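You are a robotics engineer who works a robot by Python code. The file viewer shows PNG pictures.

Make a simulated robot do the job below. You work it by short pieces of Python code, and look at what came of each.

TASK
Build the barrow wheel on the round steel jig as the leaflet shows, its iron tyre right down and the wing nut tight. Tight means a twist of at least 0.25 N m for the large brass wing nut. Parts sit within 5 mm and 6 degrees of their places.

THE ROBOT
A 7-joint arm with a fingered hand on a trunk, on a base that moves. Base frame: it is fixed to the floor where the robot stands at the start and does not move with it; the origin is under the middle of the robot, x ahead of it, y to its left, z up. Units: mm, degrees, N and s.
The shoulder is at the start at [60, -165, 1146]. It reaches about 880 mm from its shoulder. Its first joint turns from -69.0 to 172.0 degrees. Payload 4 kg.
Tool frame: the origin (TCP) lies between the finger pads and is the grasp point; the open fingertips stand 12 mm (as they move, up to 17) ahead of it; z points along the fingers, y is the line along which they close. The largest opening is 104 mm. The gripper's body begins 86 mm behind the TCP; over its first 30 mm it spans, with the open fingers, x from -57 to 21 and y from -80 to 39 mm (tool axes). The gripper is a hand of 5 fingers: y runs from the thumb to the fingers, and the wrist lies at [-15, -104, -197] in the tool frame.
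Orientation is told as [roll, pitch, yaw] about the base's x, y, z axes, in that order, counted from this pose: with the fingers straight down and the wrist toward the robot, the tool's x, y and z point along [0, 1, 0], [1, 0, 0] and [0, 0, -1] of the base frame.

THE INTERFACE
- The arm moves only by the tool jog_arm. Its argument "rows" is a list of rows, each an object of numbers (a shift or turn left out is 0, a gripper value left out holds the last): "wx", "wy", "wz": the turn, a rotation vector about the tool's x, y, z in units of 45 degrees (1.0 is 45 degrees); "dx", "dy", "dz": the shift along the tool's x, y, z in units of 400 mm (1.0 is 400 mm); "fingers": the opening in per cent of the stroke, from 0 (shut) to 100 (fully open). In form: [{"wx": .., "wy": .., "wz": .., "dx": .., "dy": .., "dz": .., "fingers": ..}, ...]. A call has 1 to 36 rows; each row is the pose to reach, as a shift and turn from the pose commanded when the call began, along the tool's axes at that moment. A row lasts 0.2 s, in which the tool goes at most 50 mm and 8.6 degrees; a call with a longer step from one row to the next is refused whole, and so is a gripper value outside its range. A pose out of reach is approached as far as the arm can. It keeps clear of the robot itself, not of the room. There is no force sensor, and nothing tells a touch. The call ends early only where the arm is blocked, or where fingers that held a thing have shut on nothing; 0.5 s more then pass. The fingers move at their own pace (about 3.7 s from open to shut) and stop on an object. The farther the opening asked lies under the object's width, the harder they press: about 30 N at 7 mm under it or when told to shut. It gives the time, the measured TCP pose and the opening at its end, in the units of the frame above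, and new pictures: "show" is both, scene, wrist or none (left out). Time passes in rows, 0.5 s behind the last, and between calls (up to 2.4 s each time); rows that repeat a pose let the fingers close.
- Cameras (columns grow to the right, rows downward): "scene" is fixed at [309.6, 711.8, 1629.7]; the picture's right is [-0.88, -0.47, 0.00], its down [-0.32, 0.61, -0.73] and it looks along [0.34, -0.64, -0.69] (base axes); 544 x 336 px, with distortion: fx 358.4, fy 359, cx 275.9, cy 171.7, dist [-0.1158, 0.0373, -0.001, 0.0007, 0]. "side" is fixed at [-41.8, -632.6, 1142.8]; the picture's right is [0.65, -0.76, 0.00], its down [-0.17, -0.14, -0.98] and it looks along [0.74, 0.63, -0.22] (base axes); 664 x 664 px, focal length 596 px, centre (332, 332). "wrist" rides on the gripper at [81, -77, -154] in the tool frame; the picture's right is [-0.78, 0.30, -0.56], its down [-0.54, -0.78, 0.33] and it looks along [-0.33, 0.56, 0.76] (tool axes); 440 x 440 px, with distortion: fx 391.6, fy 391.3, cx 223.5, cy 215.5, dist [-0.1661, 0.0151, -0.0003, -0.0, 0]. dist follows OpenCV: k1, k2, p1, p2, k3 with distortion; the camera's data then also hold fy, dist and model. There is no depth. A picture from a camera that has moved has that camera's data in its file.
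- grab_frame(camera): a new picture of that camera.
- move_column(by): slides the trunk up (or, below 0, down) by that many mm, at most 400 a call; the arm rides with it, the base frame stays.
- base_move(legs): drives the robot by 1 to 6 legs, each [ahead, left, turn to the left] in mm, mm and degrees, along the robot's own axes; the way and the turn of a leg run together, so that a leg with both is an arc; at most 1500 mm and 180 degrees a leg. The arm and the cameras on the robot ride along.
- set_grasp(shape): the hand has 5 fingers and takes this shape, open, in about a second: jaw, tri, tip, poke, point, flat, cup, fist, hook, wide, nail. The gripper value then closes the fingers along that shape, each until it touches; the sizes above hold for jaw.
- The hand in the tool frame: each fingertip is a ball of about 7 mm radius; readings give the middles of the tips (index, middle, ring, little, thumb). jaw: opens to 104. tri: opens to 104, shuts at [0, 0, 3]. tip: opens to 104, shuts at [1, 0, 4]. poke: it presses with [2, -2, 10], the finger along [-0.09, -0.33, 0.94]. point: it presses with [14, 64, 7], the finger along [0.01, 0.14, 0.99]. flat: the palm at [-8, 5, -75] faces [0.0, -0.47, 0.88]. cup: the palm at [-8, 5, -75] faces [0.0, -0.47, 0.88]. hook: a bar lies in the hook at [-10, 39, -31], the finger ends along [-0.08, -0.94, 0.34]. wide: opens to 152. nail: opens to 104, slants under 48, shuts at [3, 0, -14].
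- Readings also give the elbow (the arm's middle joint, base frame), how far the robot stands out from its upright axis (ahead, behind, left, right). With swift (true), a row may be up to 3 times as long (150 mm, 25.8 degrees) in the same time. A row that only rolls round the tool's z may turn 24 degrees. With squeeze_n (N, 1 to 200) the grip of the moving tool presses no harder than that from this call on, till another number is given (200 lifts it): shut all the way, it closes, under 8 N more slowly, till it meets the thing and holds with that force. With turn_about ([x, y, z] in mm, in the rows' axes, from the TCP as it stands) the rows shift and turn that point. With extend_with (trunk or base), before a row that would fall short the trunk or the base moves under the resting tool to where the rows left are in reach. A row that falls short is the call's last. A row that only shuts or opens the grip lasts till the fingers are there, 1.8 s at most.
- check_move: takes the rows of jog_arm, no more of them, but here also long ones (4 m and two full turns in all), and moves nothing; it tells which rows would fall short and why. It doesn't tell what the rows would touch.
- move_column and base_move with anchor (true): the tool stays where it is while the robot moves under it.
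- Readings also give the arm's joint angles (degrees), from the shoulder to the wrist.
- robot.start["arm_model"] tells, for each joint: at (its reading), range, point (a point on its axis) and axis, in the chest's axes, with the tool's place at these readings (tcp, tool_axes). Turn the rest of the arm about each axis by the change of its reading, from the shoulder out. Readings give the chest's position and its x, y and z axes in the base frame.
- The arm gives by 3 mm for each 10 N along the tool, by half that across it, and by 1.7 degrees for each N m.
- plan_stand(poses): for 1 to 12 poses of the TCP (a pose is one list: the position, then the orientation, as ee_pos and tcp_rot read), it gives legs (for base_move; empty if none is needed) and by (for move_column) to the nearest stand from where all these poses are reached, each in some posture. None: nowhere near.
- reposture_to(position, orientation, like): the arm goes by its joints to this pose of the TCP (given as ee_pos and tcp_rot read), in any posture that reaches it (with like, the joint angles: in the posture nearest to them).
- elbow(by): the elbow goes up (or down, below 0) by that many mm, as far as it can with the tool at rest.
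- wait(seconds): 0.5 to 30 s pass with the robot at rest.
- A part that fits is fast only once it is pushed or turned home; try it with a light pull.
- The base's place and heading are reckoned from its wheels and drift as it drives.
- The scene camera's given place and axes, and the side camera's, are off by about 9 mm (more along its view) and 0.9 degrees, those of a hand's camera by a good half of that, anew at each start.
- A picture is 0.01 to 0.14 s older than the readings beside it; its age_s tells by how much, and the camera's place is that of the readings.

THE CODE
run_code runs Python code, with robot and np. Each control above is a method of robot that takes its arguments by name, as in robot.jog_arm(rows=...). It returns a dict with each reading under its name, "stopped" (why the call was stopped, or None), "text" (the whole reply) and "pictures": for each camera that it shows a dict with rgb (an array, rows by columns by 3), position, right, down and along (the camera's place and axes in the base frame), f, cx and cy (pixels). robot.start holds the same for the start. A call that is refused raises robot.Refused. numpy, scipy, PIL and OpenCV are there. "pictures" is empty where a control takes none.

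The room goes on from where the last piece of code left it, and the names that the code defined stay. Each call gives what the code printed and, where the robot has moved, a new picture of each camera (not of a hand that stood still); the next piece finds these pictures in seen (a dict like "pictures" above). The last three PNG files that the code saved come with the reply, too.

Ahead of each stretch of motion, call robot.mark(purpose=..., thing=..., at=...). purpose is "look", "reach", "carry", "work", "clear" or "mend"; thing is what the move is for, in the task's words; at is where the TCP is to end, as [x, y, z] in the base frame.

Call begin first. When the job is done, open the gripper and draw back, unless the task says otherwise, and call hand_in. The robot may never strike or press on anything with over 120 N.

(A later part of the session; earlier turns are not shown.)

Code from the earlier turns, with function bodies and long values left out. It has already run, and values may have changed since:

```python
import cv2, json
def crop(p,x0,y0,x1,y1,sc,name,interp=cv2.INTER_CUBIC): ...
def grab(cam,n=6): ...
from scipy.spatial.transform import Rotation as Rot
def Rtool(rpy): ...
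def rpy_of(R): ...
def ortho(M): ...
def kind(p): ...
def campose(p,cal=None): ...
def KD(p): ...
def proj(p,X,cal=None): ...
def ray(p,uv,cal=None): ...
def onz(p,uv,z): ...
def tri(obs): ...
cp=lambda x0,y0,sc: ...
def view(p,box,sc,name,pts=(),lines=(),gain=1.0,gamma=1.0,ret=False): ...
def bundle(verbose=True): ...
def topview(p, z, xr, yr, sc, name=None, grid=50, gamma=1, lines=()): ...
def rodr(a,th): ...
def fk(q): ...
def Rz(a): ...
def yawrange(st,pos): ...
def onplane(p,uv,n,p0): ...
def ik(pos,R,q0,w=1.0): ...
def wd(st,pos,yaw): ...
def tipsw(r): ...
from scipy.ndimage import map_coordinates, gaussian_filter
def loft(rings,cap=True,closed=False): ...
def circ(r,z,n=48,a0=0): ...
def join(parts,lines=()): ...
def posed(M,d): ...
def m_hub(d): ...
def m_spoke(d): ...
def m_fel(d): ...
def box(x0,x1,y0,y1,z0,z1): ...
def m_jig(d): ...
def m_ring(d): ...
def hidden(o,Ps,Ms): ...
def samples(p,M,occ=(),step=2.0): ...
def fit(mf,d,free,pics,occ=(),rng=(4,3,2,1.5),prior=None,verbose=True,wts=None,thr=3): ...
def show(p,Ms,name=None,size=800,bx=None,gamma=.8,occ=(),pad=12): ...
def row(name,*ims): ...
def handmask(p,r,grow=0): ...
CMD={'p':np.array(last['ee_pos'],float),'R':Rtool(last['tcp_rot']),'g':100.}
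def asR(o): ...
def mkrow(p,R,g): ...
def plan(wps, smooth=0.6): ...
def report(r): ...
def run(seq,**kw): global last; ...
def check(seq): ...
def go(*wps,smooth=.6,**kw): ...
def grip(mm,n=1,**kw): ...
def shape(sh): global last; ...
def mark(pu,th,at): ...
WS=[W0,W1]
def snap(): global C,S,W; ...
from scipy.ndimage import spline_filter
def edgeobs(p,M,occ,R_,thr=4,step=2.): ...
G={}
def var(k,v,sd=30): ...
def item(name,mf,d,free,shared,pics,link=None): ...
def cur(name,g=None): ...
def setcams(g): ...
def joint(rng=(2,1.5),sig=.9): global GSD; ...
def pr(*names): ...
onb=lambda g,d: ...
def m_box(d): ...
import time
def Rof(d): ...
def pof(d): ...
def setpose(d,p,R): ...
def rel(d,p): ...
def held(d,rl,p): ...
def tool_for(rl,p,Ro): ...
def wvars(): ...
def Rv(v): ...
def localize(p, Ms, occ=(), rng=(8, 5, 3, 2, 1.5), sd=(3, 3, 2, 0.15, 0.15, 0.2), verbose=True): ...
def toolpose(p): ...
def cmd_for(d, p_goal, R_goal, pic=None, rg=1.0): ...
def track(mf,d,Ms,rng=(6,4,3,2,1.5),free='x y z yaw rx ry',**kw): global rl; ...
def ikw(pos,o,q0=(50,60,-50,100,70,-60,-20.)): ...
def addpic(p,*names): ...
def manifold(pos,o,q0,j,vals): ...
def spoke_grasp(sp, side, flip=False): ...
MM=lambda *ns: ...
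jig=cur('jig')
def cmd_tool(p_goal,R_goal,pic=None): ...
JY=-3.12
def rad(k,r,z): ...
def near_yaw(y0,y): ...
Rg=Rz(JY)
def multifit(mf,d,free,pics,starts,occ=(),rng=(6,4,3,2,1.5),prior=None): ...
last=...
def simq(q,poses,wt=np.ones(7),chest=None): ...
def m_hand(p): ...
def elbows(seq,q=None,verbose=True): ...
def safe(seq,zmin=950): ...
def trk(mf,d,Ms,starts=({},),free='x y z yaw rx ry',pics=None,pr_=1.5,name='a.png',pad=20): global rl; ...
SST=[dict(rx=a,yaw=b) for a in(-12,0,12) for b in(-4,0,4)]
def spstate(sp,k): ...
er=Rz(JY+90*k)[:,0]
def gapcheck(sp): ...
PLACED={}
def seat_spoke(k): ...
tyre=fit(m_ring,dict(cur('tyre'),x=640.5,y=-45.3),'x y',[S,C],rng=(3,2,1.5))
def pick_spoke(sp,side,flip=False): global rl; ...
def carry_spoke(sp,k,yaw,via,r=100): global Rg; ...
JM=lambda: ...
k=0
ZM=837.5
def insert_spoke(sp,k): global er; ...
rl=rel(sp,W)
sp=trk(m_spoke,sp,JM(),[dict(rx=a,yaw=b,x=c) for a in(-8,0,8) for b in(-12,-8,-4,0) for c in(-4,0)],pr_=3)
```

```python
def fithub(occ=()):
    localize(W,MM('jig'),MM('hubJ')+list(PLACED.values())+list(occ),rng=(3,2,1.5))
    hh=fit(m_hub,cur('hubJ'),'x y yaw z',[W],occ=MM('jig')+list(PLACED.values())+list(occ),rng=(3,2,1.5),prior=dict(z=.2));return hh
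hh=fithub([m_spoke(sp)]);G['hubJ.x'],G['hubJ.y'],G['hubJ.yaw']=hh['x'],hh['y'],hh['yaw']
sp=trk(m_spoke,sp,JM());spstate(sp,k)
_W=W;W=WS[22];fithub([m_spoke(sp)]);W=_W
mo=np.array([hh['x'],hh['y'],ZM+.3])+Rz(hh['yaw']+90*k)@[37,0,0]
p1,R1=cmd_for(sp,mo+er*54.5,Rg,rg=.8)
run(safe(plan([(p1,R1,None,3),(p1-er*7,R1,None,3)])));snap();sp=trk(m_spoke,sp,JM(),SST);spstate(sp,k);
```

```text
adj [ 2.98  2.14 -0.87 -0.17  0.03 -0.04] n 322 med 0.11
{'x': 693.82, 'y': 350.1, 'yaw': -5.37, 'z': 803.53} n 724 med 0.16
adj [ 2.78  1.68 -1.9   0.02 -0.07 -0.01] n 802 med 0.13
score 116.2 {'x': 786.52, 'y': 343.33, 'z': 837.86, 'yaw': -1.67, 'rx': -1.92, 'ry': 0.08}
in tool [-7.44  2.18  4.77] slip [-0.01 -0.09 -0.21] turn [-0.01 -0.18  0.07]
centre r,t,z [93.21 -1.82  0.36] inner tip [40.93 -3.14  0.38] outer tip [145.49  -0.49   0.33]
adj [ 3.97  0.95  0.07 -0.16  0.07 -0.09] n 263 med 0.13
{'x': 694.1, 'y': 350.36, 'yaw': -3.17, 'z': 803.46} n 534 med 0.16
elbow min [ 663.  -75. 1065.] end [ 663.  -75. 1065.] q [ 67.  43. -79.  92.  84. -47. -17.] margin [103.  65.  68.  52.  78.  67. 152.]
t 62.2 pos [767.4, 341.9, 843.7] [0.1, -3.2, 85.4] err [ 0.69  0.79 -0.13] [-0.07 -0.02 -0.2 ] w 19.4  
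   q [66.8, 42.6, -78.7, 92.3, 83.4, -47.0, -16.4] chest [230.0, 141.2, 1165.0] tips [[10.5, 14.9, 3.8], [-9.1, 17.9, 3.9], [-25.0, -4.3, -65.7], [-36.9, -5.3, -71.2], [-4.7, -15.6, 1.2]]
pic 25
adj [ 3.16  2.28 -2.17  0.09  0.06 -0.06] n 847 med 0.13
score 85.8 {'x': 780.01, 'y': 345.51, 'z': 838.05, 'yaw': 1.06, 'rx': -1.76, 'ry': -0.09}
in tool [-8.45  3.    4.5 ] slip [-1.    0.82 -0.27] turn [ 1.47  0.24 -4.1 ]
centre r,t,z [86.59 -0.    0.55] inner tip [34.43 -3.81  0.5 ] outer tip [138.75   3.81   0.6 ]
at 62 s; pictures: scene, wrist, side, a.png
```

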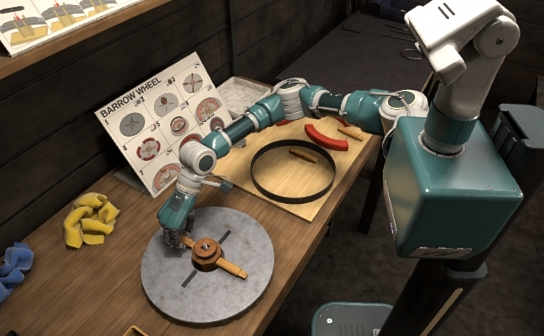

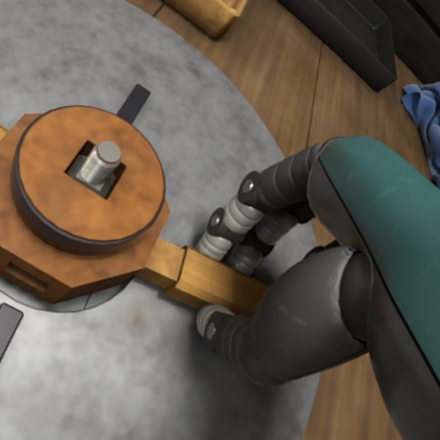

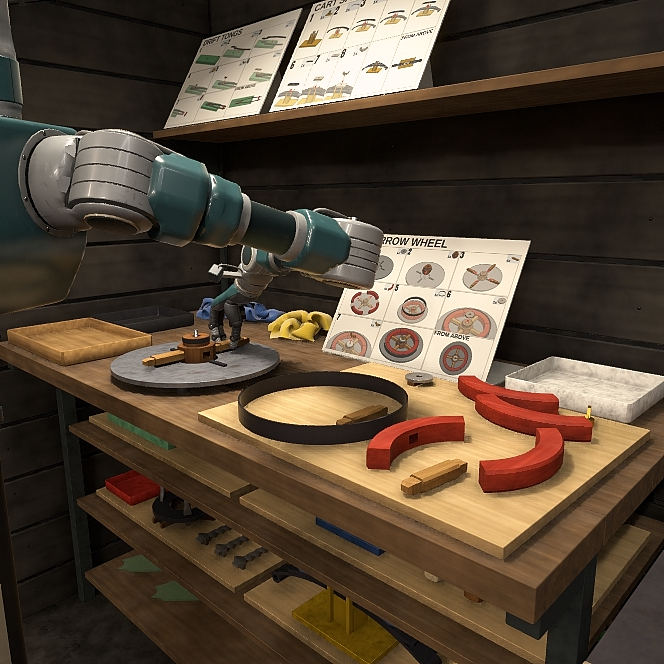

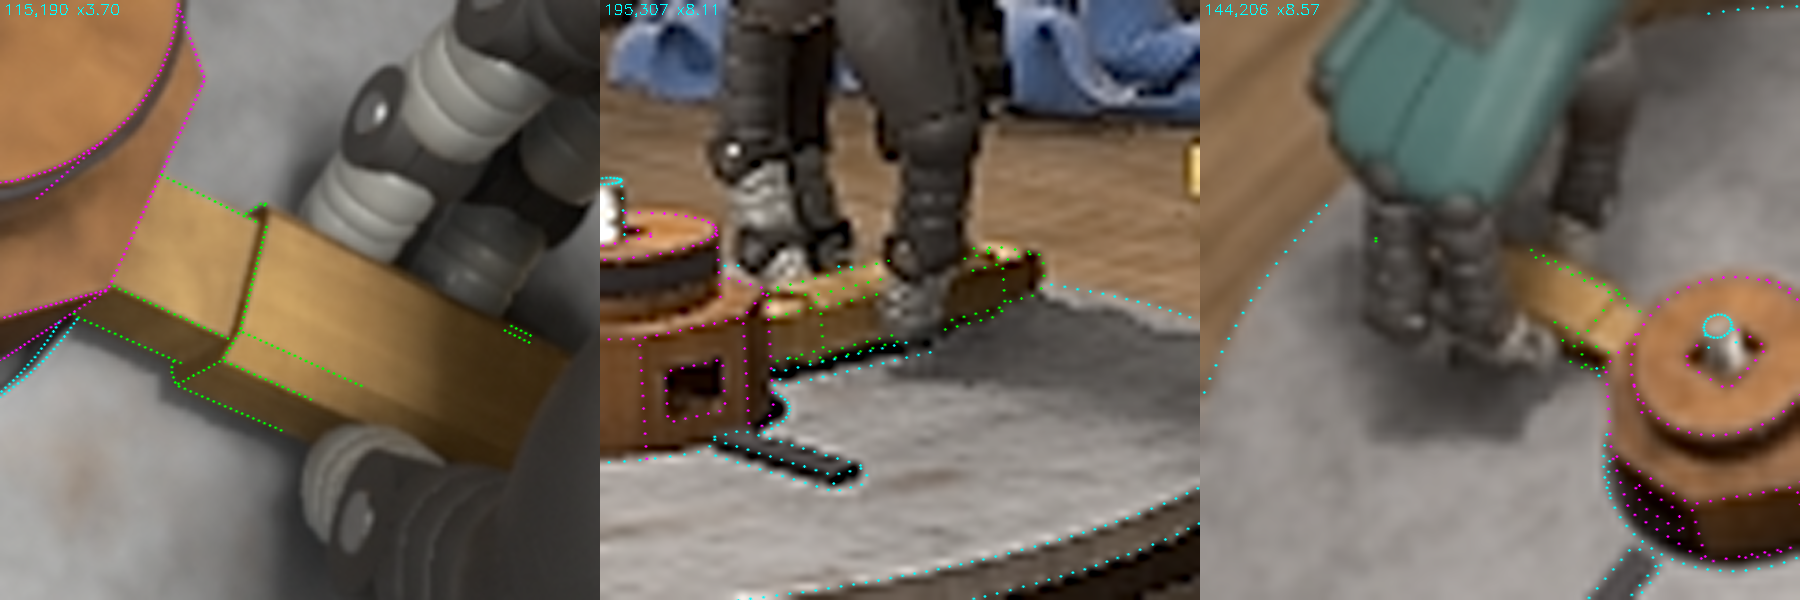

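```python
et=Rz(JY+90*k)[:,1]
R1=Rz(-4)@CMD['R'];p1=CMD['p']+[0,0,.4]+et*.7
go((p1,R1,None,1),(p1-er*4,R1,None,2.5));snap();sp=trk(m_spoke,sp,JM(),SST);spstate(sp,k);hh=fithub([m_spoke(sp)])
```

```text
t 63.4 pos [763.1, 341.6, 843.9] [0.5, -3.2, 81.7] err [ 0.35 -0.43 -0.33] [-0.01  0.38  0.12] w 19.3  
   q [66.6, 43.2, -79.1, 94.7, 78.7, -46.1, -8.8] chest [230.0, 141.2, 1165.0] tips [[9.0, 15.4, 3.0], [-9.1, 17.9, 3.9], [-25.0, -4.3, -65.7], [-36.9, -5.3, -71.2], [-4.7, -15.6, 1.2]]
pic 26
adj [ 2.73  0.78 -2.31  0.03 -0.06 -0.02] n 897 med 0.12
score 79.6 {'x': 775.66, 'y': 345.43, 'z': 837.96, 'yaw': -1.59, 'rx': -1.83, 'ry': 0.15}
in tool [-8.65  3.12  4.51] slip [-0.2   0.12  0.01] turn [ 0.17 -0.04 -1.06]
centre r,t,z [82.25 -0.32  0.46] inner tip [29.97 -1.72  0.55] outer tip [134.53   1.08   0.38]
adj [ 3.09  1.24 -1.46 -0.13  0.1  -0.04] n 346 med 0.12
{'x': 693.83, 'y': 350.21, 'yaw': -5.44, 'z': 803.32} n 833 med 0.17
at 63 s; pictures: scene, wrist, side, a.png
```

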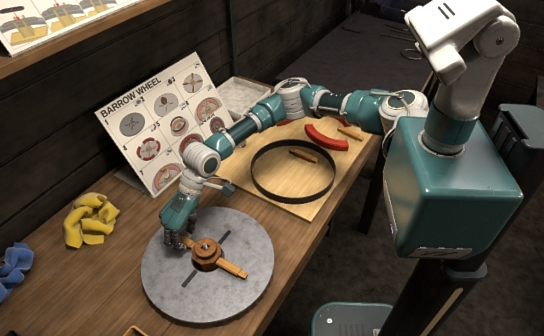

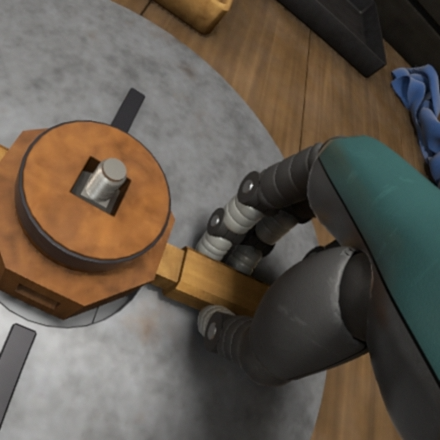

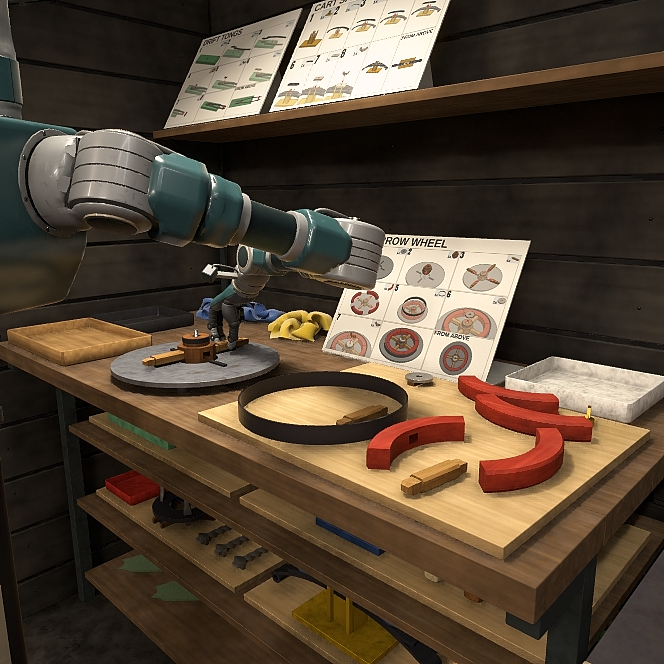

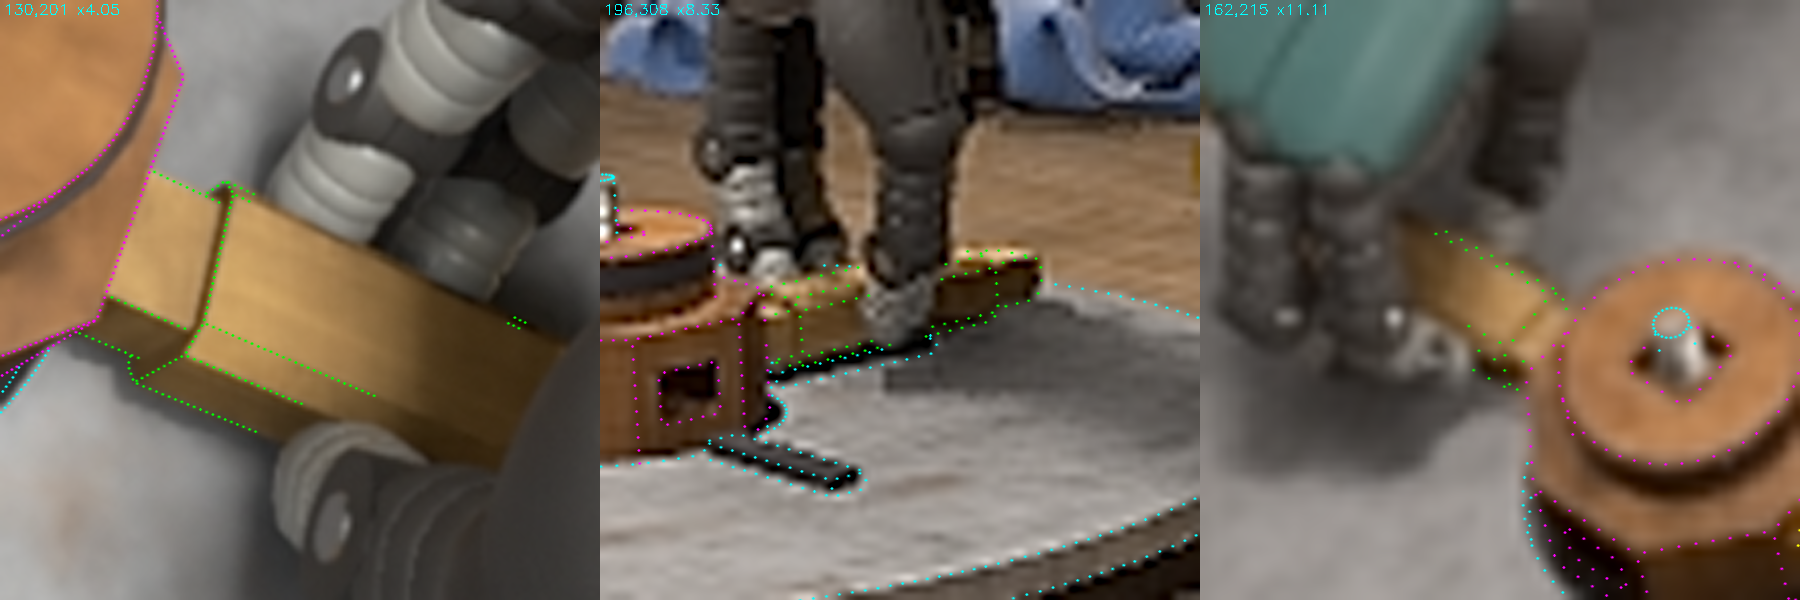

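```python
R1=Rz(-1.5)@CMD['R'];p1=CMD['p']+et*.5
mark('work','spoke',p1-er*14)
go((p1-er*3,R1,None,3),(p1-er*16.5,R1,None,3.5));snap()
hh=fithub([m_spoke(sp)]);G['hubJ.x'],G['hubJ.y'],G['hubJ.yaw']=hh['x'],hh['y'],hh['yaw']
sp=trk(m_spoke,sp,JM(),[dict(x=a,yaw=b) for a in(0,2,4) for b in(0,2)],pr_=3);spstate(sp,k);
```

```text
t 64.9 pos [749.6, 342.6, 844.3] [0.4, -3.4, 80.0] err [ 3.29 -0.83  0.07] [ 0.18  0.24 -0.09] w 19.3  
   q [66.0, 43.8, -79.4, 98.4, 73.7, -45.9, -2.2] chest [230.4, 141.1, 1165.0] tips [[9.0, 15.4, 3.0], [-9.1, 17.9, 3.9], [-25.0, -4.3, -65.7], [-36.9, -5.3, -71.2], [-4.9, -14.9, 1.5]]
pic 27
adj [ 1.04  1.1  -1.2  -0.03 -0.15 -0.01] n 283 med 0.13
{'x': 692.36, 'y': 350.29, 'yaw': -3.2, 'z': 803.12} n 899 med 0.14
adj [ 1.58  0.61 -1.57  0.04 -0.22  0.54] n 971 med 0.18
score 32.4 {'x': 762.32, 'y': 345.82, 'z': 835.37, 'yaw': -2.04, 'rx': -13.93, 'ry': 0.19}
in tool [-11.03   1.94   7.03] slip [-2.38 -1.18  2.52] turn [12.15 -1.56 -0.75]
centre r,t,z [68.91 -0.65 -2.13] inner tip [16.62 -1.69 -2.41] outer tip [121.2    0.39  -1.86]
at 65 s; pictures: scene, wrist, side, a.png
```

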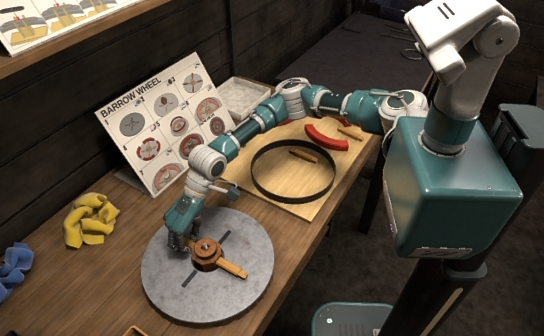

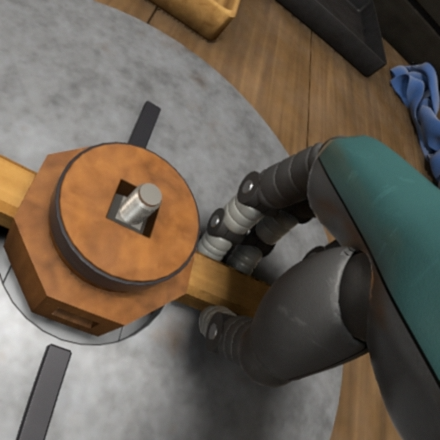

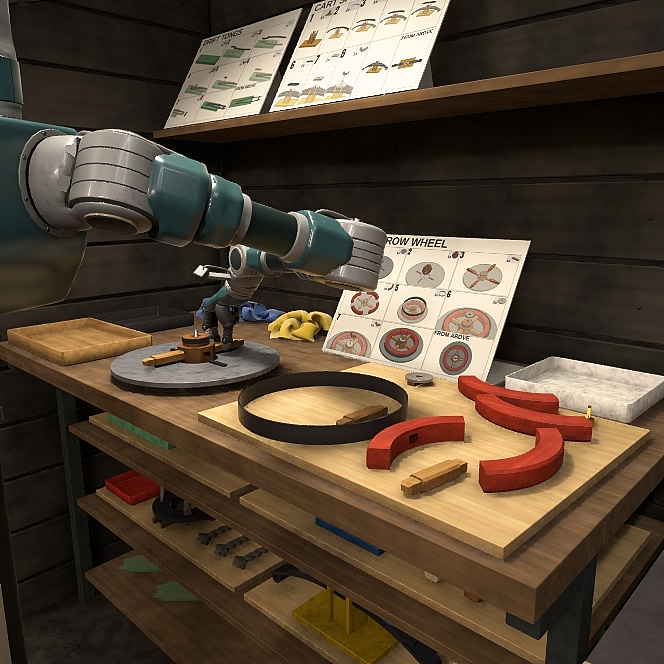

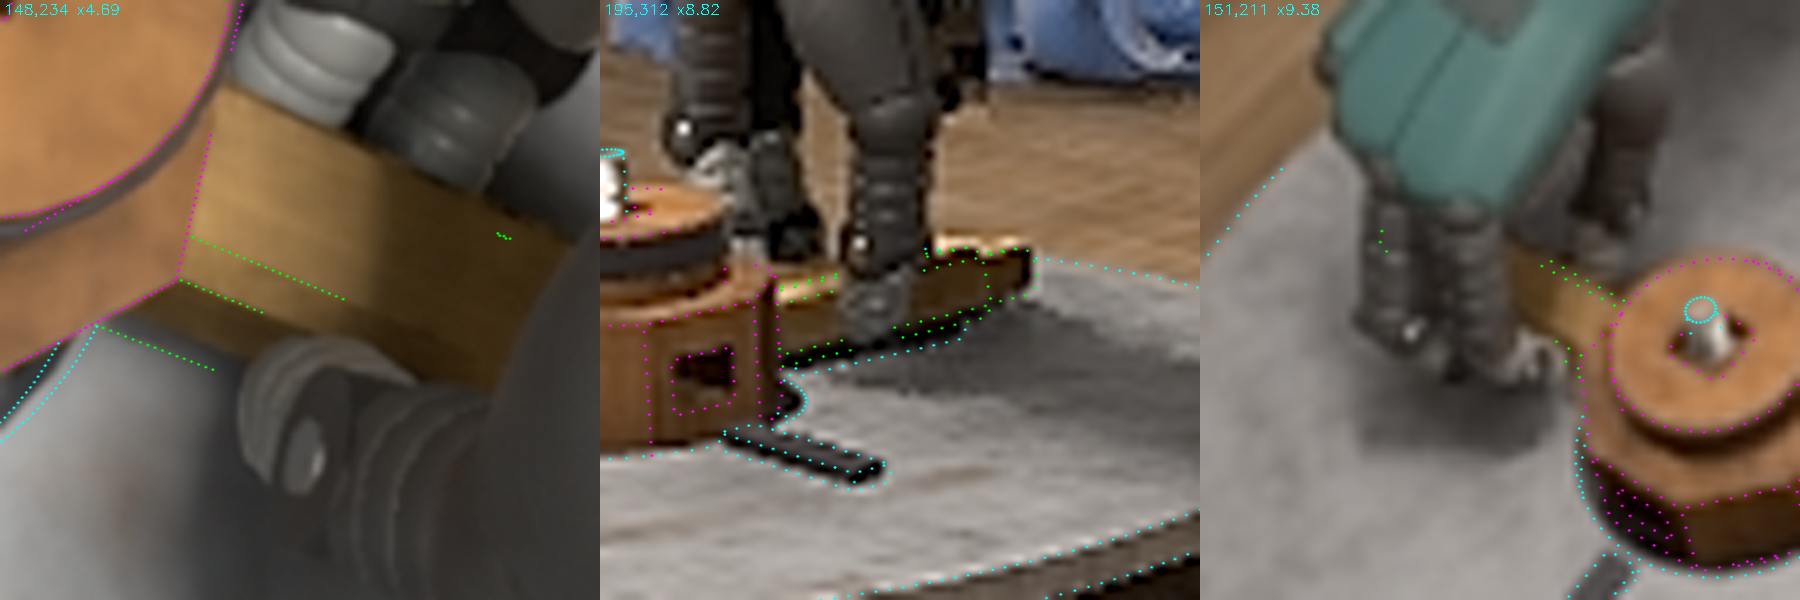

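```python
def chain(wpss,q=None,start=None):
    _c=dict(CMD);q=q if q is not None else last['joint angles']
    if start is not None: CMD['p'],CMD['R']=start
    for w in wpss:
        sq=plan(w);z,q,mg=elbows(sq,q);CMD['p'],CMD['R']=sq[-1][:2]
    CMD.update(_c);return q
g3,y3=spoke_grasp(cur('s3'),-1);up=lambda p,h:np.array(p)+[0,0,h]
for fl in(False,True):
    g4,y4=spoke_grasp(cur('s4'),-1,fl);print('flip',fl)
    chain([[(up(CMD['p'],55),None),(up(g3,60),y3),(g3,y3)],[(up(g3,50),None),(rad(3,110,880),177),(rad(3,110,841),177),(rad(3,78,841),177)],[(rad(3,78,900),177),(up(g4,60),y4 if not fl else 0),(up(g4,60),y4),(g4,y4)],[(up(g4,60),None),([600,350,910],20),(rad(1,110,880),-3),(rad(1,110,841),-3)]])
```

```text
flip False
elbow min [ 662.  -83. 1067.] end [ 391. -315. 1210.] q [  65.  113. -101.  112.  134.  -46.  -93.] margin [100.  31.  46.  20.  30.  64.  79.]
elbow min [ 680.  -15. 1078.] end [ 680.  -15. 1078.] q [  73.   33.  -84.   81.  112.  -94. -106.] margin [96. 31. 48. 27. 30. 21. 66.]
elbow min [ 681.  -16. 1083.] end [ 283. -310. 1210.] q [  75.  130. -115.   92.  141.  -66. -119.] margin [94. 13. 32. 23. 22. 19. 53.]
elbow min [ 280. -309. 1215.] end [ 670.  -18. 1282.] q [-66. 147.  82. 144. 164. 115. -59.] margin [ 0.  0. 34.  0.  0.  0. 54.]
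flip True
elbow min [ 662.  -83. 1067.] end [ 391. -315. 1210.] q [  65.  113. -101.  112.  134.  -46.  -93.] margin [100.  31.  46.  20.  30.  64.  79.]
elbow min [ 680.  -15. 1078.] end [ 680.  -15. 1078.] q [  73.   33.  -84.   81.  112.  -94. -106.] margin [96. 31. 48. 27. 30. 21. 66.]
elbow min [ 681.  -16. 1083.] end [ 669.  -52. 1267.] q [-66. 147. -56. 126. 164.  18.  94.] margin [ 0.  0. 38.  9.  0. 19. 67.]
elbow min [ 666.  -53. 1274.] end [ 670.  -18. 1280.] q [-66. 147.  75. 141. 164. 115. -50.] margin [ 0.  0. 72.  0.  0.  0. 79.]
at 65 s; pictures: none, as the robot has not moved
```

```python
def transfer(p_end,R_end,yaw_end,zc,g=None,v_end=22,lift=25,verbose=True,q=None,extra=(),zmin=985,top=None):
    p0=CMD['p'];y0=CMD['yaw'] if abs((rpy_of(CMD['R'])[2]-CMD.get('yaw',999)+180)%360-180)<30 and 'yaw' in CMD else rpy_of(CMD['R'])[2]
    a=np.array([p0[0],p0[1],max(zc,p0[2])]);b=np.array([p_end[0],p_end[1],max(zc if top is None else top,p_end[2]+3)]);best=None
    for bow in(0,-70,70):
        for f in((1/3,2/3),(.1,.35),(0,0),(.65,.9),(1,1)):
            if abs(yaw_end-y0)<15 and f[0]!=1/3: continue
            w=[(a,None,g,lift)]+[(a+(b-a)*t+[bow,0,0],y0+(yaw_end-y0)*ff) for t,ff in zip((1/3,2/3),f)]+[(b,R_end),(p_end,R_end,None,v_end)]
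            sq=plan(w);z,qe,mg=elbows(sq+[(np.array(e),asR(R_end),None) for e in extra],q,verbose=False)
            c=len(sq)+np.maximum(0,22-mg).sum()*.6+30*(mg<4).any()+max(0,zmin-z)*.3+abs(bow)/100
            if best is None or c<best[0]: best=(c,sq,bow,f,z,qe,mg)
    if verbose: print('path: rows',len(best[1]),'bow',best[2],'f',np.round(best[3],2),'elbow z',round(best[4]),'q',best[5].round(),'margin',best[6].round())
    return best[1],best[5]
def release(back,mm=35):
    p0=CMD['p']+back;run(plan([(p0,None,None,5)],0)+[(p0,CMD['R'],mm/1.04)])
seat_spoke(0)
mark('clear','spoke',up(CMD['p'],55));release(er*2.5)
seq,_=transfer(up(g3,42),asR(y3),y3,905,extra=[g3]);safe(seq)
mark('reach','spoke',g3);run(seq);snap()
sp=cur('s3');localize(W,MM('s3','board','jig')+[m_ring(tyre)]);sp=fit(m_spoke,sp,'x y yaw',[W],rng=(3,2,1.5));print(rel(sp,W)[0])
def check_spokes(ks,pics):
    out={}
    for kk in ks:
        e=fit(m_spoke,setpose(cur('s1'),rad(kk,69.3,ZM),Rz(JY+90*kk)),'x y yaw',pics,occ=MM('hubJ','jig')+[m for n,m in PLACED.items() if n!='s%d'%kk],rng=(2.5,1.5,1),verbose=False);print(kk,end=' ');spstate(e,kk);out[kk]=e
    return out
check_spokes([0,2],[S,C])
row('a.png',show(W,[m_spoke(sp),m_ring(tyre)],size=600,bx=(0,0,440,440)),show(C,JM(),size=600,bx=(160,210,260,300)),show(S,JM(),size=600,bx=(135,300,260,400)));
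```

```text
t 66.6 pos [749.2, 342.8, 844.8] [0.5, -3.4, 80.1] err [ 0.4  -0.49  0.57] [0.2  0.34 0.02] w 33.8  
   q [66.0, 43.7, -79.4, 98.2, 74.0, -46.0, -2.5] chest [229.8, 141.2, 1165.0] tips [[9.4, 23.6, 3.5], [-7.9, 25.5, 3.9], [-24.3, -9.0, -57.7], [-36.8, -7.4, -61.9], [-0.5, -25.1, 2.7]]
path: rows 18 bow 70 f [0.33 0.67] elbow z 1066 q [  64.  113. -100.  111.  135.  -46.  -94.] margin [99. 29. 47. 28. 29. 61. 78.]
elbow min [ 661.  -82. 1066.] end [ 373. -314. 1226.] q [ 63. 117. -93. 114. 134. -51. -89.] margin [99. 29. 54. 28. 30. 61. 83.]
t 71.1 pos [632.7, -123.0, 867.8] [0.2, -0.1, 85.1] err [ 0.92  1.   -1.17] [ 0.12  0.19 -0.11] w 33.8  
   q [63.1, 116.5, -93.0, 115.0, 133.2, -50.2, -87.7] chest [227.1, 139.1, 1166.7] tips [[9.4, 23.6, 3.5], [-7.9, 25.5, 3.9], [-24.9, -7.0, -56.2], [-36.8, -7.4, -61.9], [-0.5, -25.1, 2.7]]
pic 28
adj [-1.71 -2.56 -0.61  0.   -0.12 -0.26] n 1472 med 0.23
{'x': 640.79, 'y': -124.9, 'yaw': -4.97} n 345 med 0.11
[-9.83  1.24 45.76]
0 centre r,t,z [68.18  0.19  0.  ] inner tip [15.88  0.26  0.  ] outer tip [120.48   0.13   0.  ]
2 centre r,t,z [68.77 -0.59  0.  ] inner tip [16.47 -0.61  0.  ] outer tip [121.07  -0.57   0.  ]
at 71 s; pictures: scene, wrist, side
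```

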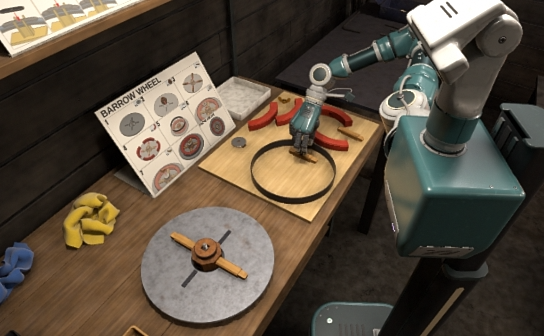

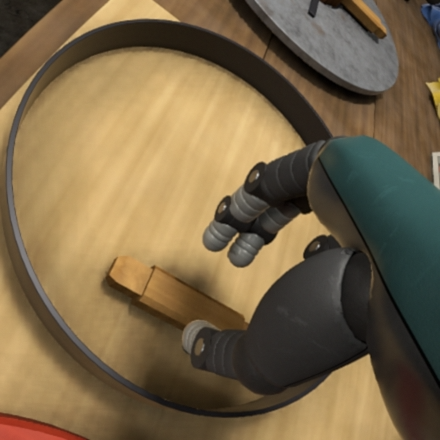

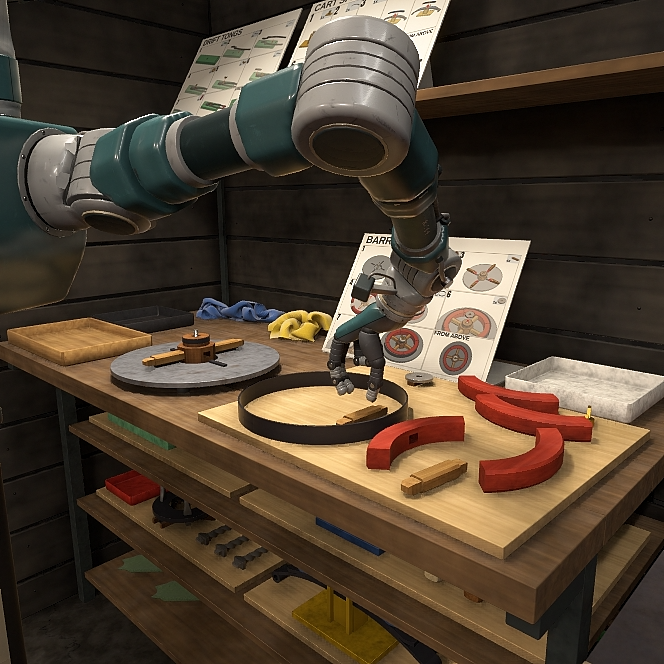

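```python
def simseq(steps,q=None,start=None):
    _c=dict(CMD);q=q if q is not None else last['joint angles']
    if start is not None: CMD['p'],CMD['R'],CMD['yaw']=np.array(start[0],float),asR(start[1]),start[1]
    try:
        for n,p,y in steps:
            print(n,end=' ');sq,q=transfer(np.array(p,float),asR(y),y,905,q=q);CMD['p'],CMD['R'],CMD['yaw']=np.array(p,float),asR(y),y
    finally: CMD.clear();CMD.update(_c)
    return q
g4,y4=spoke_grasp(cur('s4'),-1)
def fgr(f,delta,inside):
    c=pof(f)-Rz(f['yaw'])@[115,0,0];a=f['yaw']+delta;y=a+(0 if inside else 180)
    return c+Rz(a)@[117,0,0]+[0,0,17],(y+150)%360-150
fj=lambda kk,dr=0:setpose(cur('fA'),rad(kk,115+dr,jig['z']),Rz(JY+90*kk))
t0=time.time()
qa=simseq([('s3',g3,y3),('+y',rad(1,100,841),-3),('s4',g4,y4),('-y',rad(3,100,841),177)]);print(time.time()-t0)
qb=simseq([('s3',g3,y3),('-y',rad(3,100,841),177),('s4',g4,y4),('+y',rad(1,100,841),-3)])
```

```text
s3 path: rows 8 bow 0 f [0.33 0.67] elbow z 1212 q [  64.  112. -100.  111.  135.  -45.  -93.] margin [106.  29.  47.  29.  29.  61.  79.]
+y path: rows 25 bow 70 f [0.1  0.35] elbow z 1015 q [  63.    8.  -78.   87.   26. -103.   97.] margin [103.  29.  48.  24.  30.   7.  75.]
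s4 path: rows 31 bow 70 f [1 1] elbow z 1018 q [  79.  131. -115.   92.  138.  -67. -116.] margin [91. 11. 32. 19. 25.  8. 56.]
-y path: rows 22 bow 0 f [0.33 0.67] elbow z 1079 q [  72.   36.  -84.   83.  112.  -94. -106.] margin [92. 12. 33. 23. 25. 18. 56.]
1.9537792205810547
s3 path: rows 8 bow 0 f [0.33 0.67] elbow z 1212 q [  64.  112. -100.  111.  135.  -45.  -93.] margin [106.  29.  47.  29.  29.  61.  79.]
-y path: rows 20 bow 0 f [0.33 0.67] elbow z 1070 q [  70.   36.  -80.   83.  110.  -96. -106.] margin [96. 29. 48. 27. 30. 16. 66.]
s4 path: rows 22 bow 0 f [0.33 0.67] elbow z 1072 q [  73.  129. -115.   92.  143.  -65. -120.] margin [96. 12. 32. 23. 20. 16. 52.]
+y path: rows 31 bow 70 f [0 0] elbow z 986 q [  57.    6.  -71.   87.   18. -105.   91.] margin [97. 12. 33. 19. 20.  4. 53.]
at 71 s; pictures: none, as the robot has not moved
```

```python
def pick_spoke(sp,side,flip=False):
    global rl
    gp,gy=spoke_grasp(sp,side,flip);gp[2]-=.2;gp=gp-asR(gy)@[0,1.5,0]
    p1,R1=cmd_tool(gp,asR(gy))
    run(safe(plan([(p1+[0,0,15],R1,None,18),(p1,R1,None,10)])));grip(8,squeeze_n=18);snap()
    W['adj']=WS[-2]['adj'].copy()
    sp=multifit(m_spoke,sp,'x y z yaw rx ry',[W],[dict(y=b) for b in(-1.5,0,1.5)],prior=dict(x=2,y=2,z=1,rx=2,ry=2));rl=rel(sp,W);print(rl[0]);return sp
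def carry_spoke(sp,k,yaw,r=100):
    global Rg
    Rg=Rz(JY+90*round((sp['yaw']+yaw-rpy_of(CMD['R'])[2]-JY)/90))
    p1,R1=cmd_for(dict(sp,rx=0,ry=0),rad(k,r,ZM+8),Rg);p1=p1+W['adj'][:3]-[1,2,-2]
    seq,_=transfer(p1,R1,yaw,912);safe(seq)
    mark('carry','spoke',rad(k,78,ZM+4));run(seq);CMD['yaw']=yaw;snap()
sp=pick_spoke(sp,-1);assert 10<last['gripper_width']<22
k=1;carry_spoke(sp,k,-3);print(last['elbow'])
sp=trk(m_spoke,sp,JM(),SST);spstate(sp,k);
```

```text
elbow min [ 393. -316. 1213.] end [ 393. -316. 1213.] q [  63.  112. -100.  111.  134.  -46.  -93.] margin [107.  31.  47.  30.  30.  65.  79.]
t 72.6 pos [631.7, -122.0, 827.7] [0.1, 0.3, 85.6] err [-0.87  2.26 -0.81] [-0.15  0.14  0.18] w 33.8  
   q [63.1, 112.6, -99.2, 112.5, 133.3, -45.1, -91.9] chest [227.2, 139.1, 1166.7] tips [[9.4, 23.6, 3.5], [-7.9, 25.5, 3.9], [-24.9, -7.0, -56.2], [-36.8, -7.4, -61.9], [-0.5, -25.1, 2.7]]
t 73.9 pos [631.3, -122.3, 827.5] [0.1, 0.3, 85.6] err [-1.27  1.96 -1.01] [-0.15  0.14  0.18] w 15.2  
   q [63.1, 112.6, -99.2, 112.5, 133.4, -45.0, -92.0] chest [227.1, 139.1, 1166.7] tips [[8.8, 16.3, 3.8], [-9.3, 14.4, 5.1], [-25.2, -7.5, -59.3], [-35.7, -6.6, -66.5], [0.0, -15.6, 3.3]]
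pic 29
score 105.8 {'x': 640.32, 'y': -124.92, 'z': 823.22, 'yaw': -6.8, 'rx': -2.6, 'ry': 0.16}
[-9.51  1.12  4.02]
path: rows 25 bow 70 f [0.1  0.35] elbow z 1022 q [  64.    7.  -78.   88.   27. -103.   96.] margin [102.  29.  48.  24.  30.   8.  76.]
elbow min [ 637.  127. 1022.] end [ 637.  127. 1022.] q [  64.    7.  -78.   88.   27. -103.   96.] margin [102.  29.  48.  24.  30.   8.  76.]
t 80.1 pos [695.7, 454.7, 851.7] [0.3, 0.2, -0.9] err [-1.5  -1.33 -0.48] [0.33 0.06 0.  ] w 15.3  
   q [66.5, 8.0, -81.2, 89.3, 29.9, -102.2, 98.8] chest [230.2, 144.7, 1166.1] tips [[8.7, 15.9, 3.8], [-10.1, 15.2, 4.4], [-25.4, -4.0, -66.2], [-37.7, -4.8, -69.7], [-1.2, -16.5, 2.5]]
pic 30
[643.8, 127.1, 1034.3]
adj [-2.48  2.66  1.81  0.07 -0.18 -0.03] n 183 med 0.36
score 102.5 {'x': 694.74, 'y': 447.56, 'z': 849.47, 'yaw': -90.71, 'rx': 1.77, 'ry': 1.82}
in tool [-9.91  1.17  4.83] slip [-0.4   0.05  0.81] turn [-0.55  1.51 -2.26]
centre r,t,z [97.27  4.11 11.97] inner tip [45.03  1.96 10.38] outer tip [149.5    6.26  13.57]
at 80 s; pictures: scene, wrist, side, a.png
```

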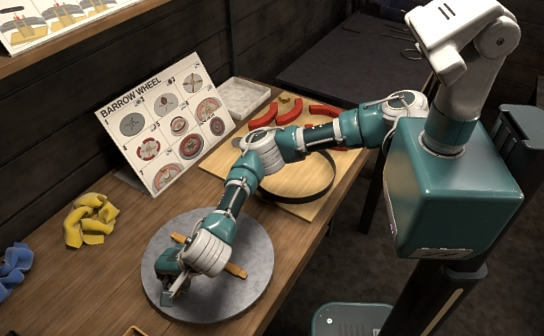

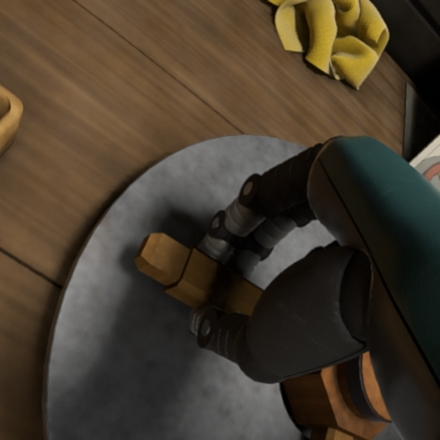

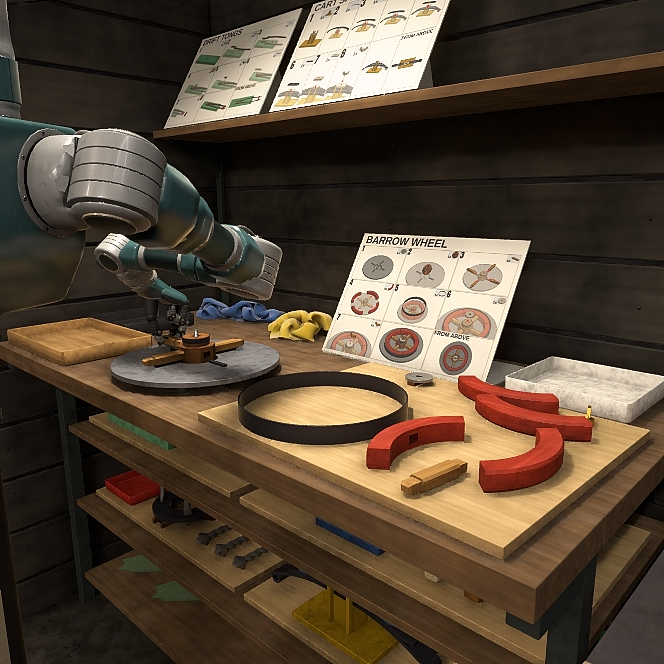

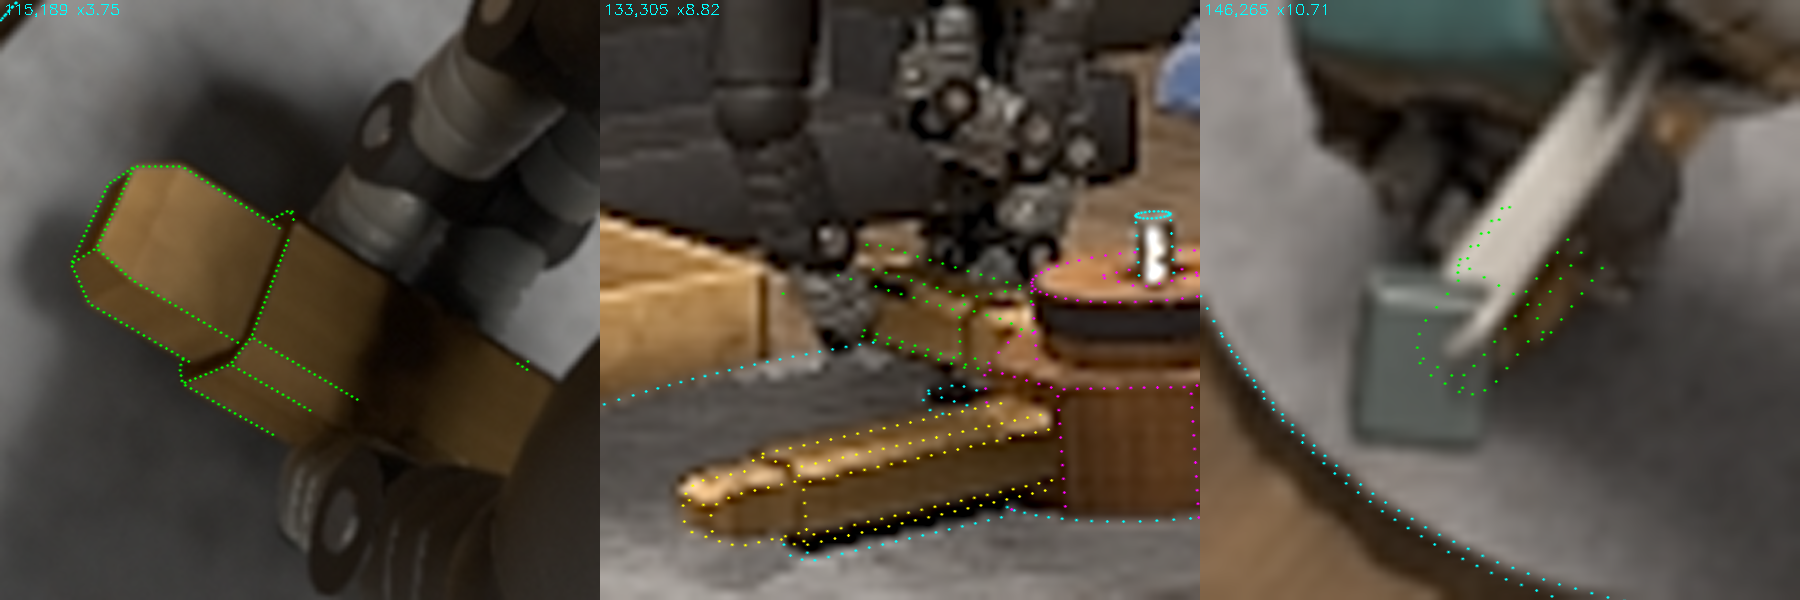

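```python
def score(p,Ms,occ=()):
    sc=0
    for M in Ms:
        o=edgeobs(p,M,list(occ)+[m for m in Ms if m is not M],1.5);V=M['V']
        if o is None: continue
        _,a,b,t,q,nr,w=o;r=((proj(p,V[a]*(1-t)+V[b]*t)-q)*nr).sum(1);sc+=(w*np.exp(-(r/.5)**2)).sum()
    return sc
_loc=localize
def localize(p,Ms,occ=(),rng=None,verbose=True,**kw):
    if 'gam' not in p:
        im=p['rgb'].astype(float);im=255*(im/255)**.6*1.3
        p['g']=[spline_filter(gaussian_filter(im[...,c],.5)) for c in range(3)];p['gam']=1
    if rng is not None: return _loc(p,Ms,occ,rng,verbose=verbose,**kw)
    best=None;a0=np.array(p.get('adj',np.zeros(6)))
    for st in [a0]+[np.array([x,y,-2,0,0,0.]) for x,y in((0,0),(2.5,2.5),(-2.5,2.5),(2.5,-2),(-2.5,-2),(0,4))]:
        p['adj']=st.copy();_loc(p,Ms,occ,(4,2.5,1.5,1.5),verbose=False,**kw);sc=score(p,Ms,occ)
        if best is None or sc>best[0]: best=(sc,p['adj'].copy())
    p['adj']=best[1];_loc(p,Ms,occ,(1.5,),verbose=verbose,**kw)
rl=(np.array([-9.8,1.1,4.3]),rl[1])
t0=time.time();sp=trk(m_spoke,sp,JM(),SST,pics=[W,S]);spstate(sp,k);print(time.time()-t0)
show(W,JM()+[m_spoke(sp)],'b.png',size=1000,bx=(0,100,440,440),gamma=.55);
```

```text
adj [ 0.55  4.77 -1.97  0.03 -0.08  0.02] n 335 med 0.26
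score 106.1 {'x': 697.06, 'y': 449.57, 'z': 846.73, 'yaw': -91.29, 'rx': 0.4, 'ry': 2.19}
in tool [-9.96  0.64  3.75] slip [-0.16 -0.46 -0.55] turn [ 0.26 -1.35  0.59]
centre r,t,z [99.39  1.9   9.23] inner tip [47.12  0.24  8.91] outer tip [151.67   3.55   9.55]
7.373920202255249
at 80 s; pictures: a.png, b.png
```

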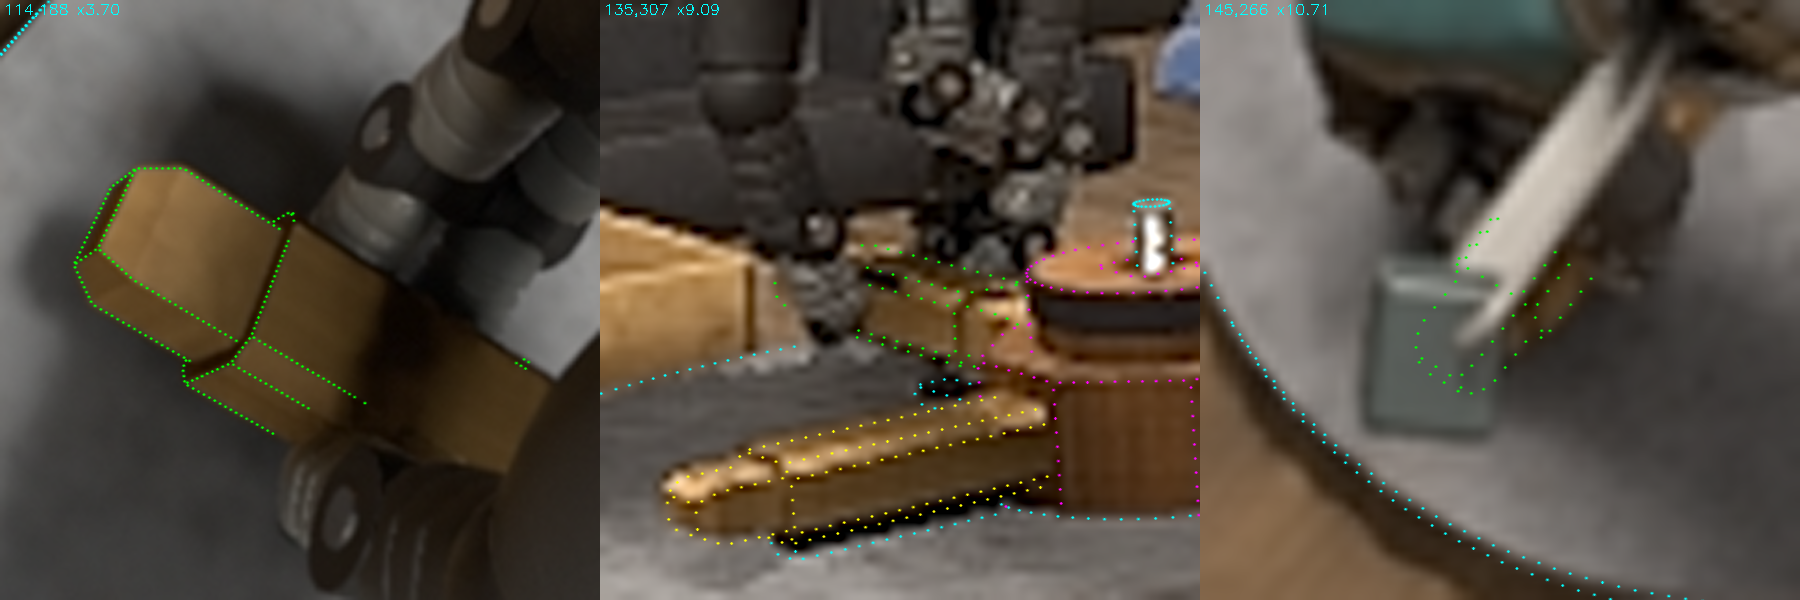

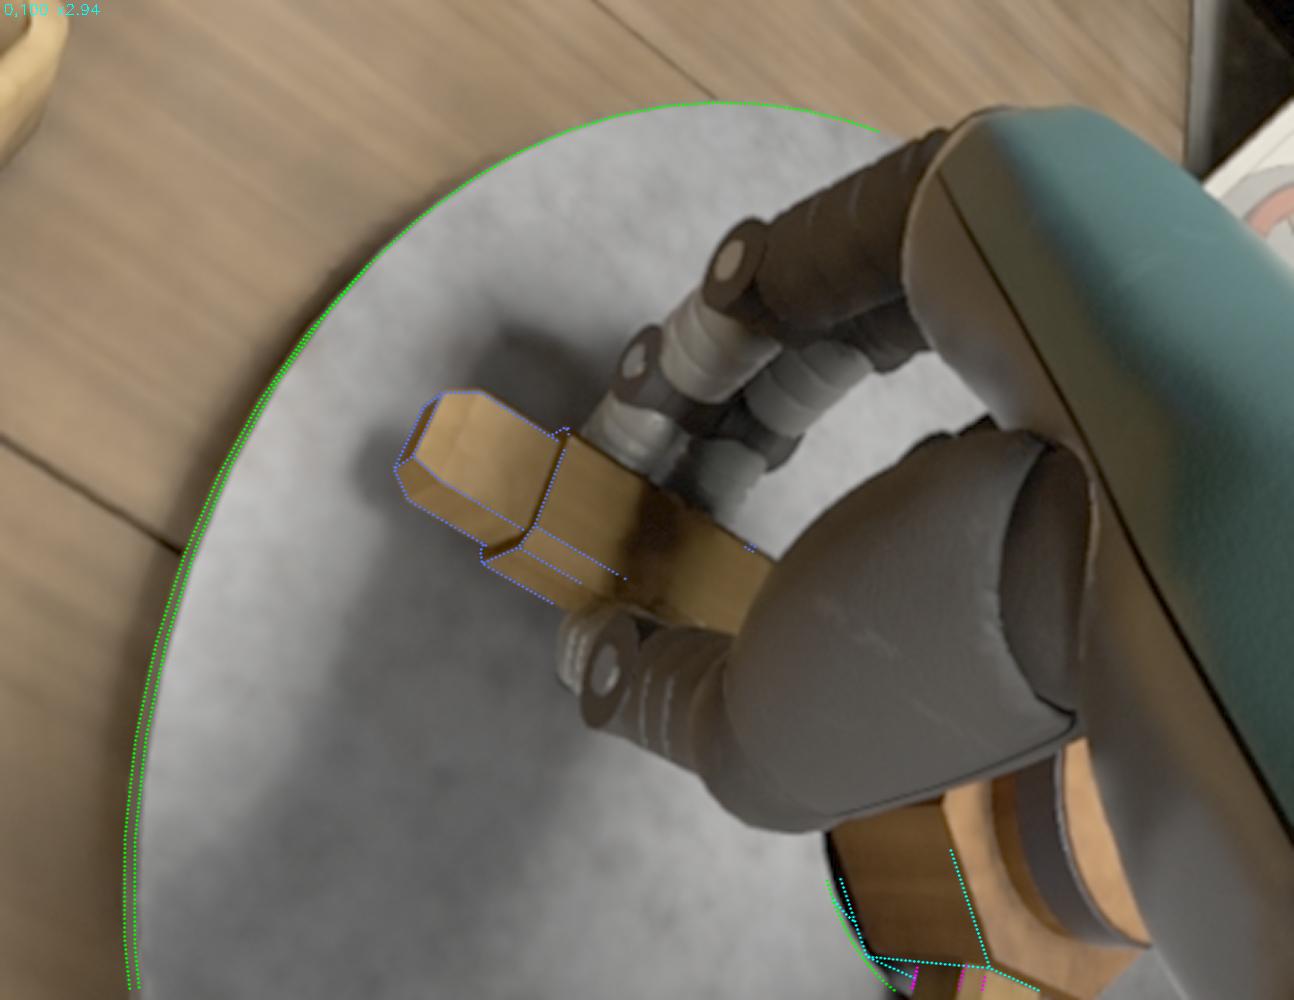

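```python
def handmask(p,r,grow=0):
    m=np.zeros((440,440),np.uint8);u=proj({k_:v for k_,v in p.items() if k_!='adj'},tipsw(r))
    cv2.fillPoly(m,[np.array([(322,132),(375,132),(440,178),(440,440),(398,440),(364,353),(290,383),(250,380),(238,320),(275,266),(305,240),(300,185)])],1)
    def cap(a,ra,b,rb):
        for t in np.linspace(0,1,40): cv2.circle(m,tuple(int(v) for v in(np.array(a)*(1-t)+np.array(b)*t)),int(ra*(1-t)+rb*t+grow),1,-1)
    mid=u[4]*.4+np.array([315,350])*.6
    cap(u[4],25,mid,30);cap(mid,46,(330,300),50);cap(u[0],18,(320,166),32)
    for i in(1,2,3): cap(u[i],18,(335,195),24)
    p['mask']=m>0;p['r']={k_:v for k_,v in r.items() if k_!='pictures'};return p
handmask(W,last)
def hubline(k,r,dz=0):
    hh=cur('hubJ');return np.array([hh['x'],hh['y'],ZM+dz])+Rz(hh['yaw']+90*k)@[37,0,0]+Rz(JY+90*k)@[r-37,0,0]
sp=trk(m_spoke,sp,JM(),pics=[W,S]);spstate(sp,k)
er=Rz(JY+90*k)[:,0];et=Rz(JY+90*k)[:,1]
p1,R1=cmd_for(sp,hubline(k,92.5,1),Rg)
run(safe(plan([(p1,R1,None,6)])));snap();sp=trk(m_spoke,sp,JM(),SST,pics=[W,S]);spstate(sp,k)
show(W,JM()+[m_spoke(sp)],'b.png',size=800,bx=(0,100,440,440),gamma=.55);
```

```text
adj [-2.57  3.9  -2.09  0.29 -0.48  0.21] n 415 med 0.32
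score 109.1 {'x': 695.08, 'y': 449.71, 'z': 847.33, 'yaw': -91.33, 'rx': 0.2, 'ry': 1.8}
in tool [-9.92  0.37  3.15] slip [ 0.04 -0.27 -0.6 ] turn [ 0.01 -0.46  0.22]
centre r,t,z [99.43  3.88  9.83] inner tip [47.15  2.26  9.68] outer tip [151.7    5.51   9.97]
elbow min [ 647.  125. 1028.] end [ 647.  125. 1028.] q [  66.    9.  -82.   90.   28. -103.  101.] margin [104.  31.  65.  54. 134.  12.  71.]
t 81.1 pos [700.9, 449.2, 842.8] [-0.2, -1.3, -2.5] err [ 1.13  0.22 -0.51] [0.02 0.37 0.18] w 15.3  
   q [65.7, 8.1, -82.1, 88.9, 28.1, -102.6, 100.3] chest [230.2, 144.8, 1166.1] tips [[8.7, 15.9, 3.8], [-10.1, 15.2, 4.4], [-25.4, -4.0, -66.2], [-37.7, -4.8, -69.7], [-1.2, -16.5, 2.5]]
pic 31
adj [-3.77  4.71 -1.39  0.32 -0.44  0.19] n 400 med 0.25
score 105.1 {'x': 699.39, 'y': 444.06, 'z': 838.91, 'yaw': -92.98, 'rx': -1.04, 'ry': 0.27}
in tool [-9.86  0.26  2.66] slip [ 0.07 -0.11 -0.49] turn [-0.21 -0.86 -0.03]
centre r,t,z [94.02 -0.73  1.41] inner tip [41.73 -0.85  2.37] outer tip [146.31  -0.6    0.45]
at 81 s; pictures: scene, wrist, side, a.png, b.png
```

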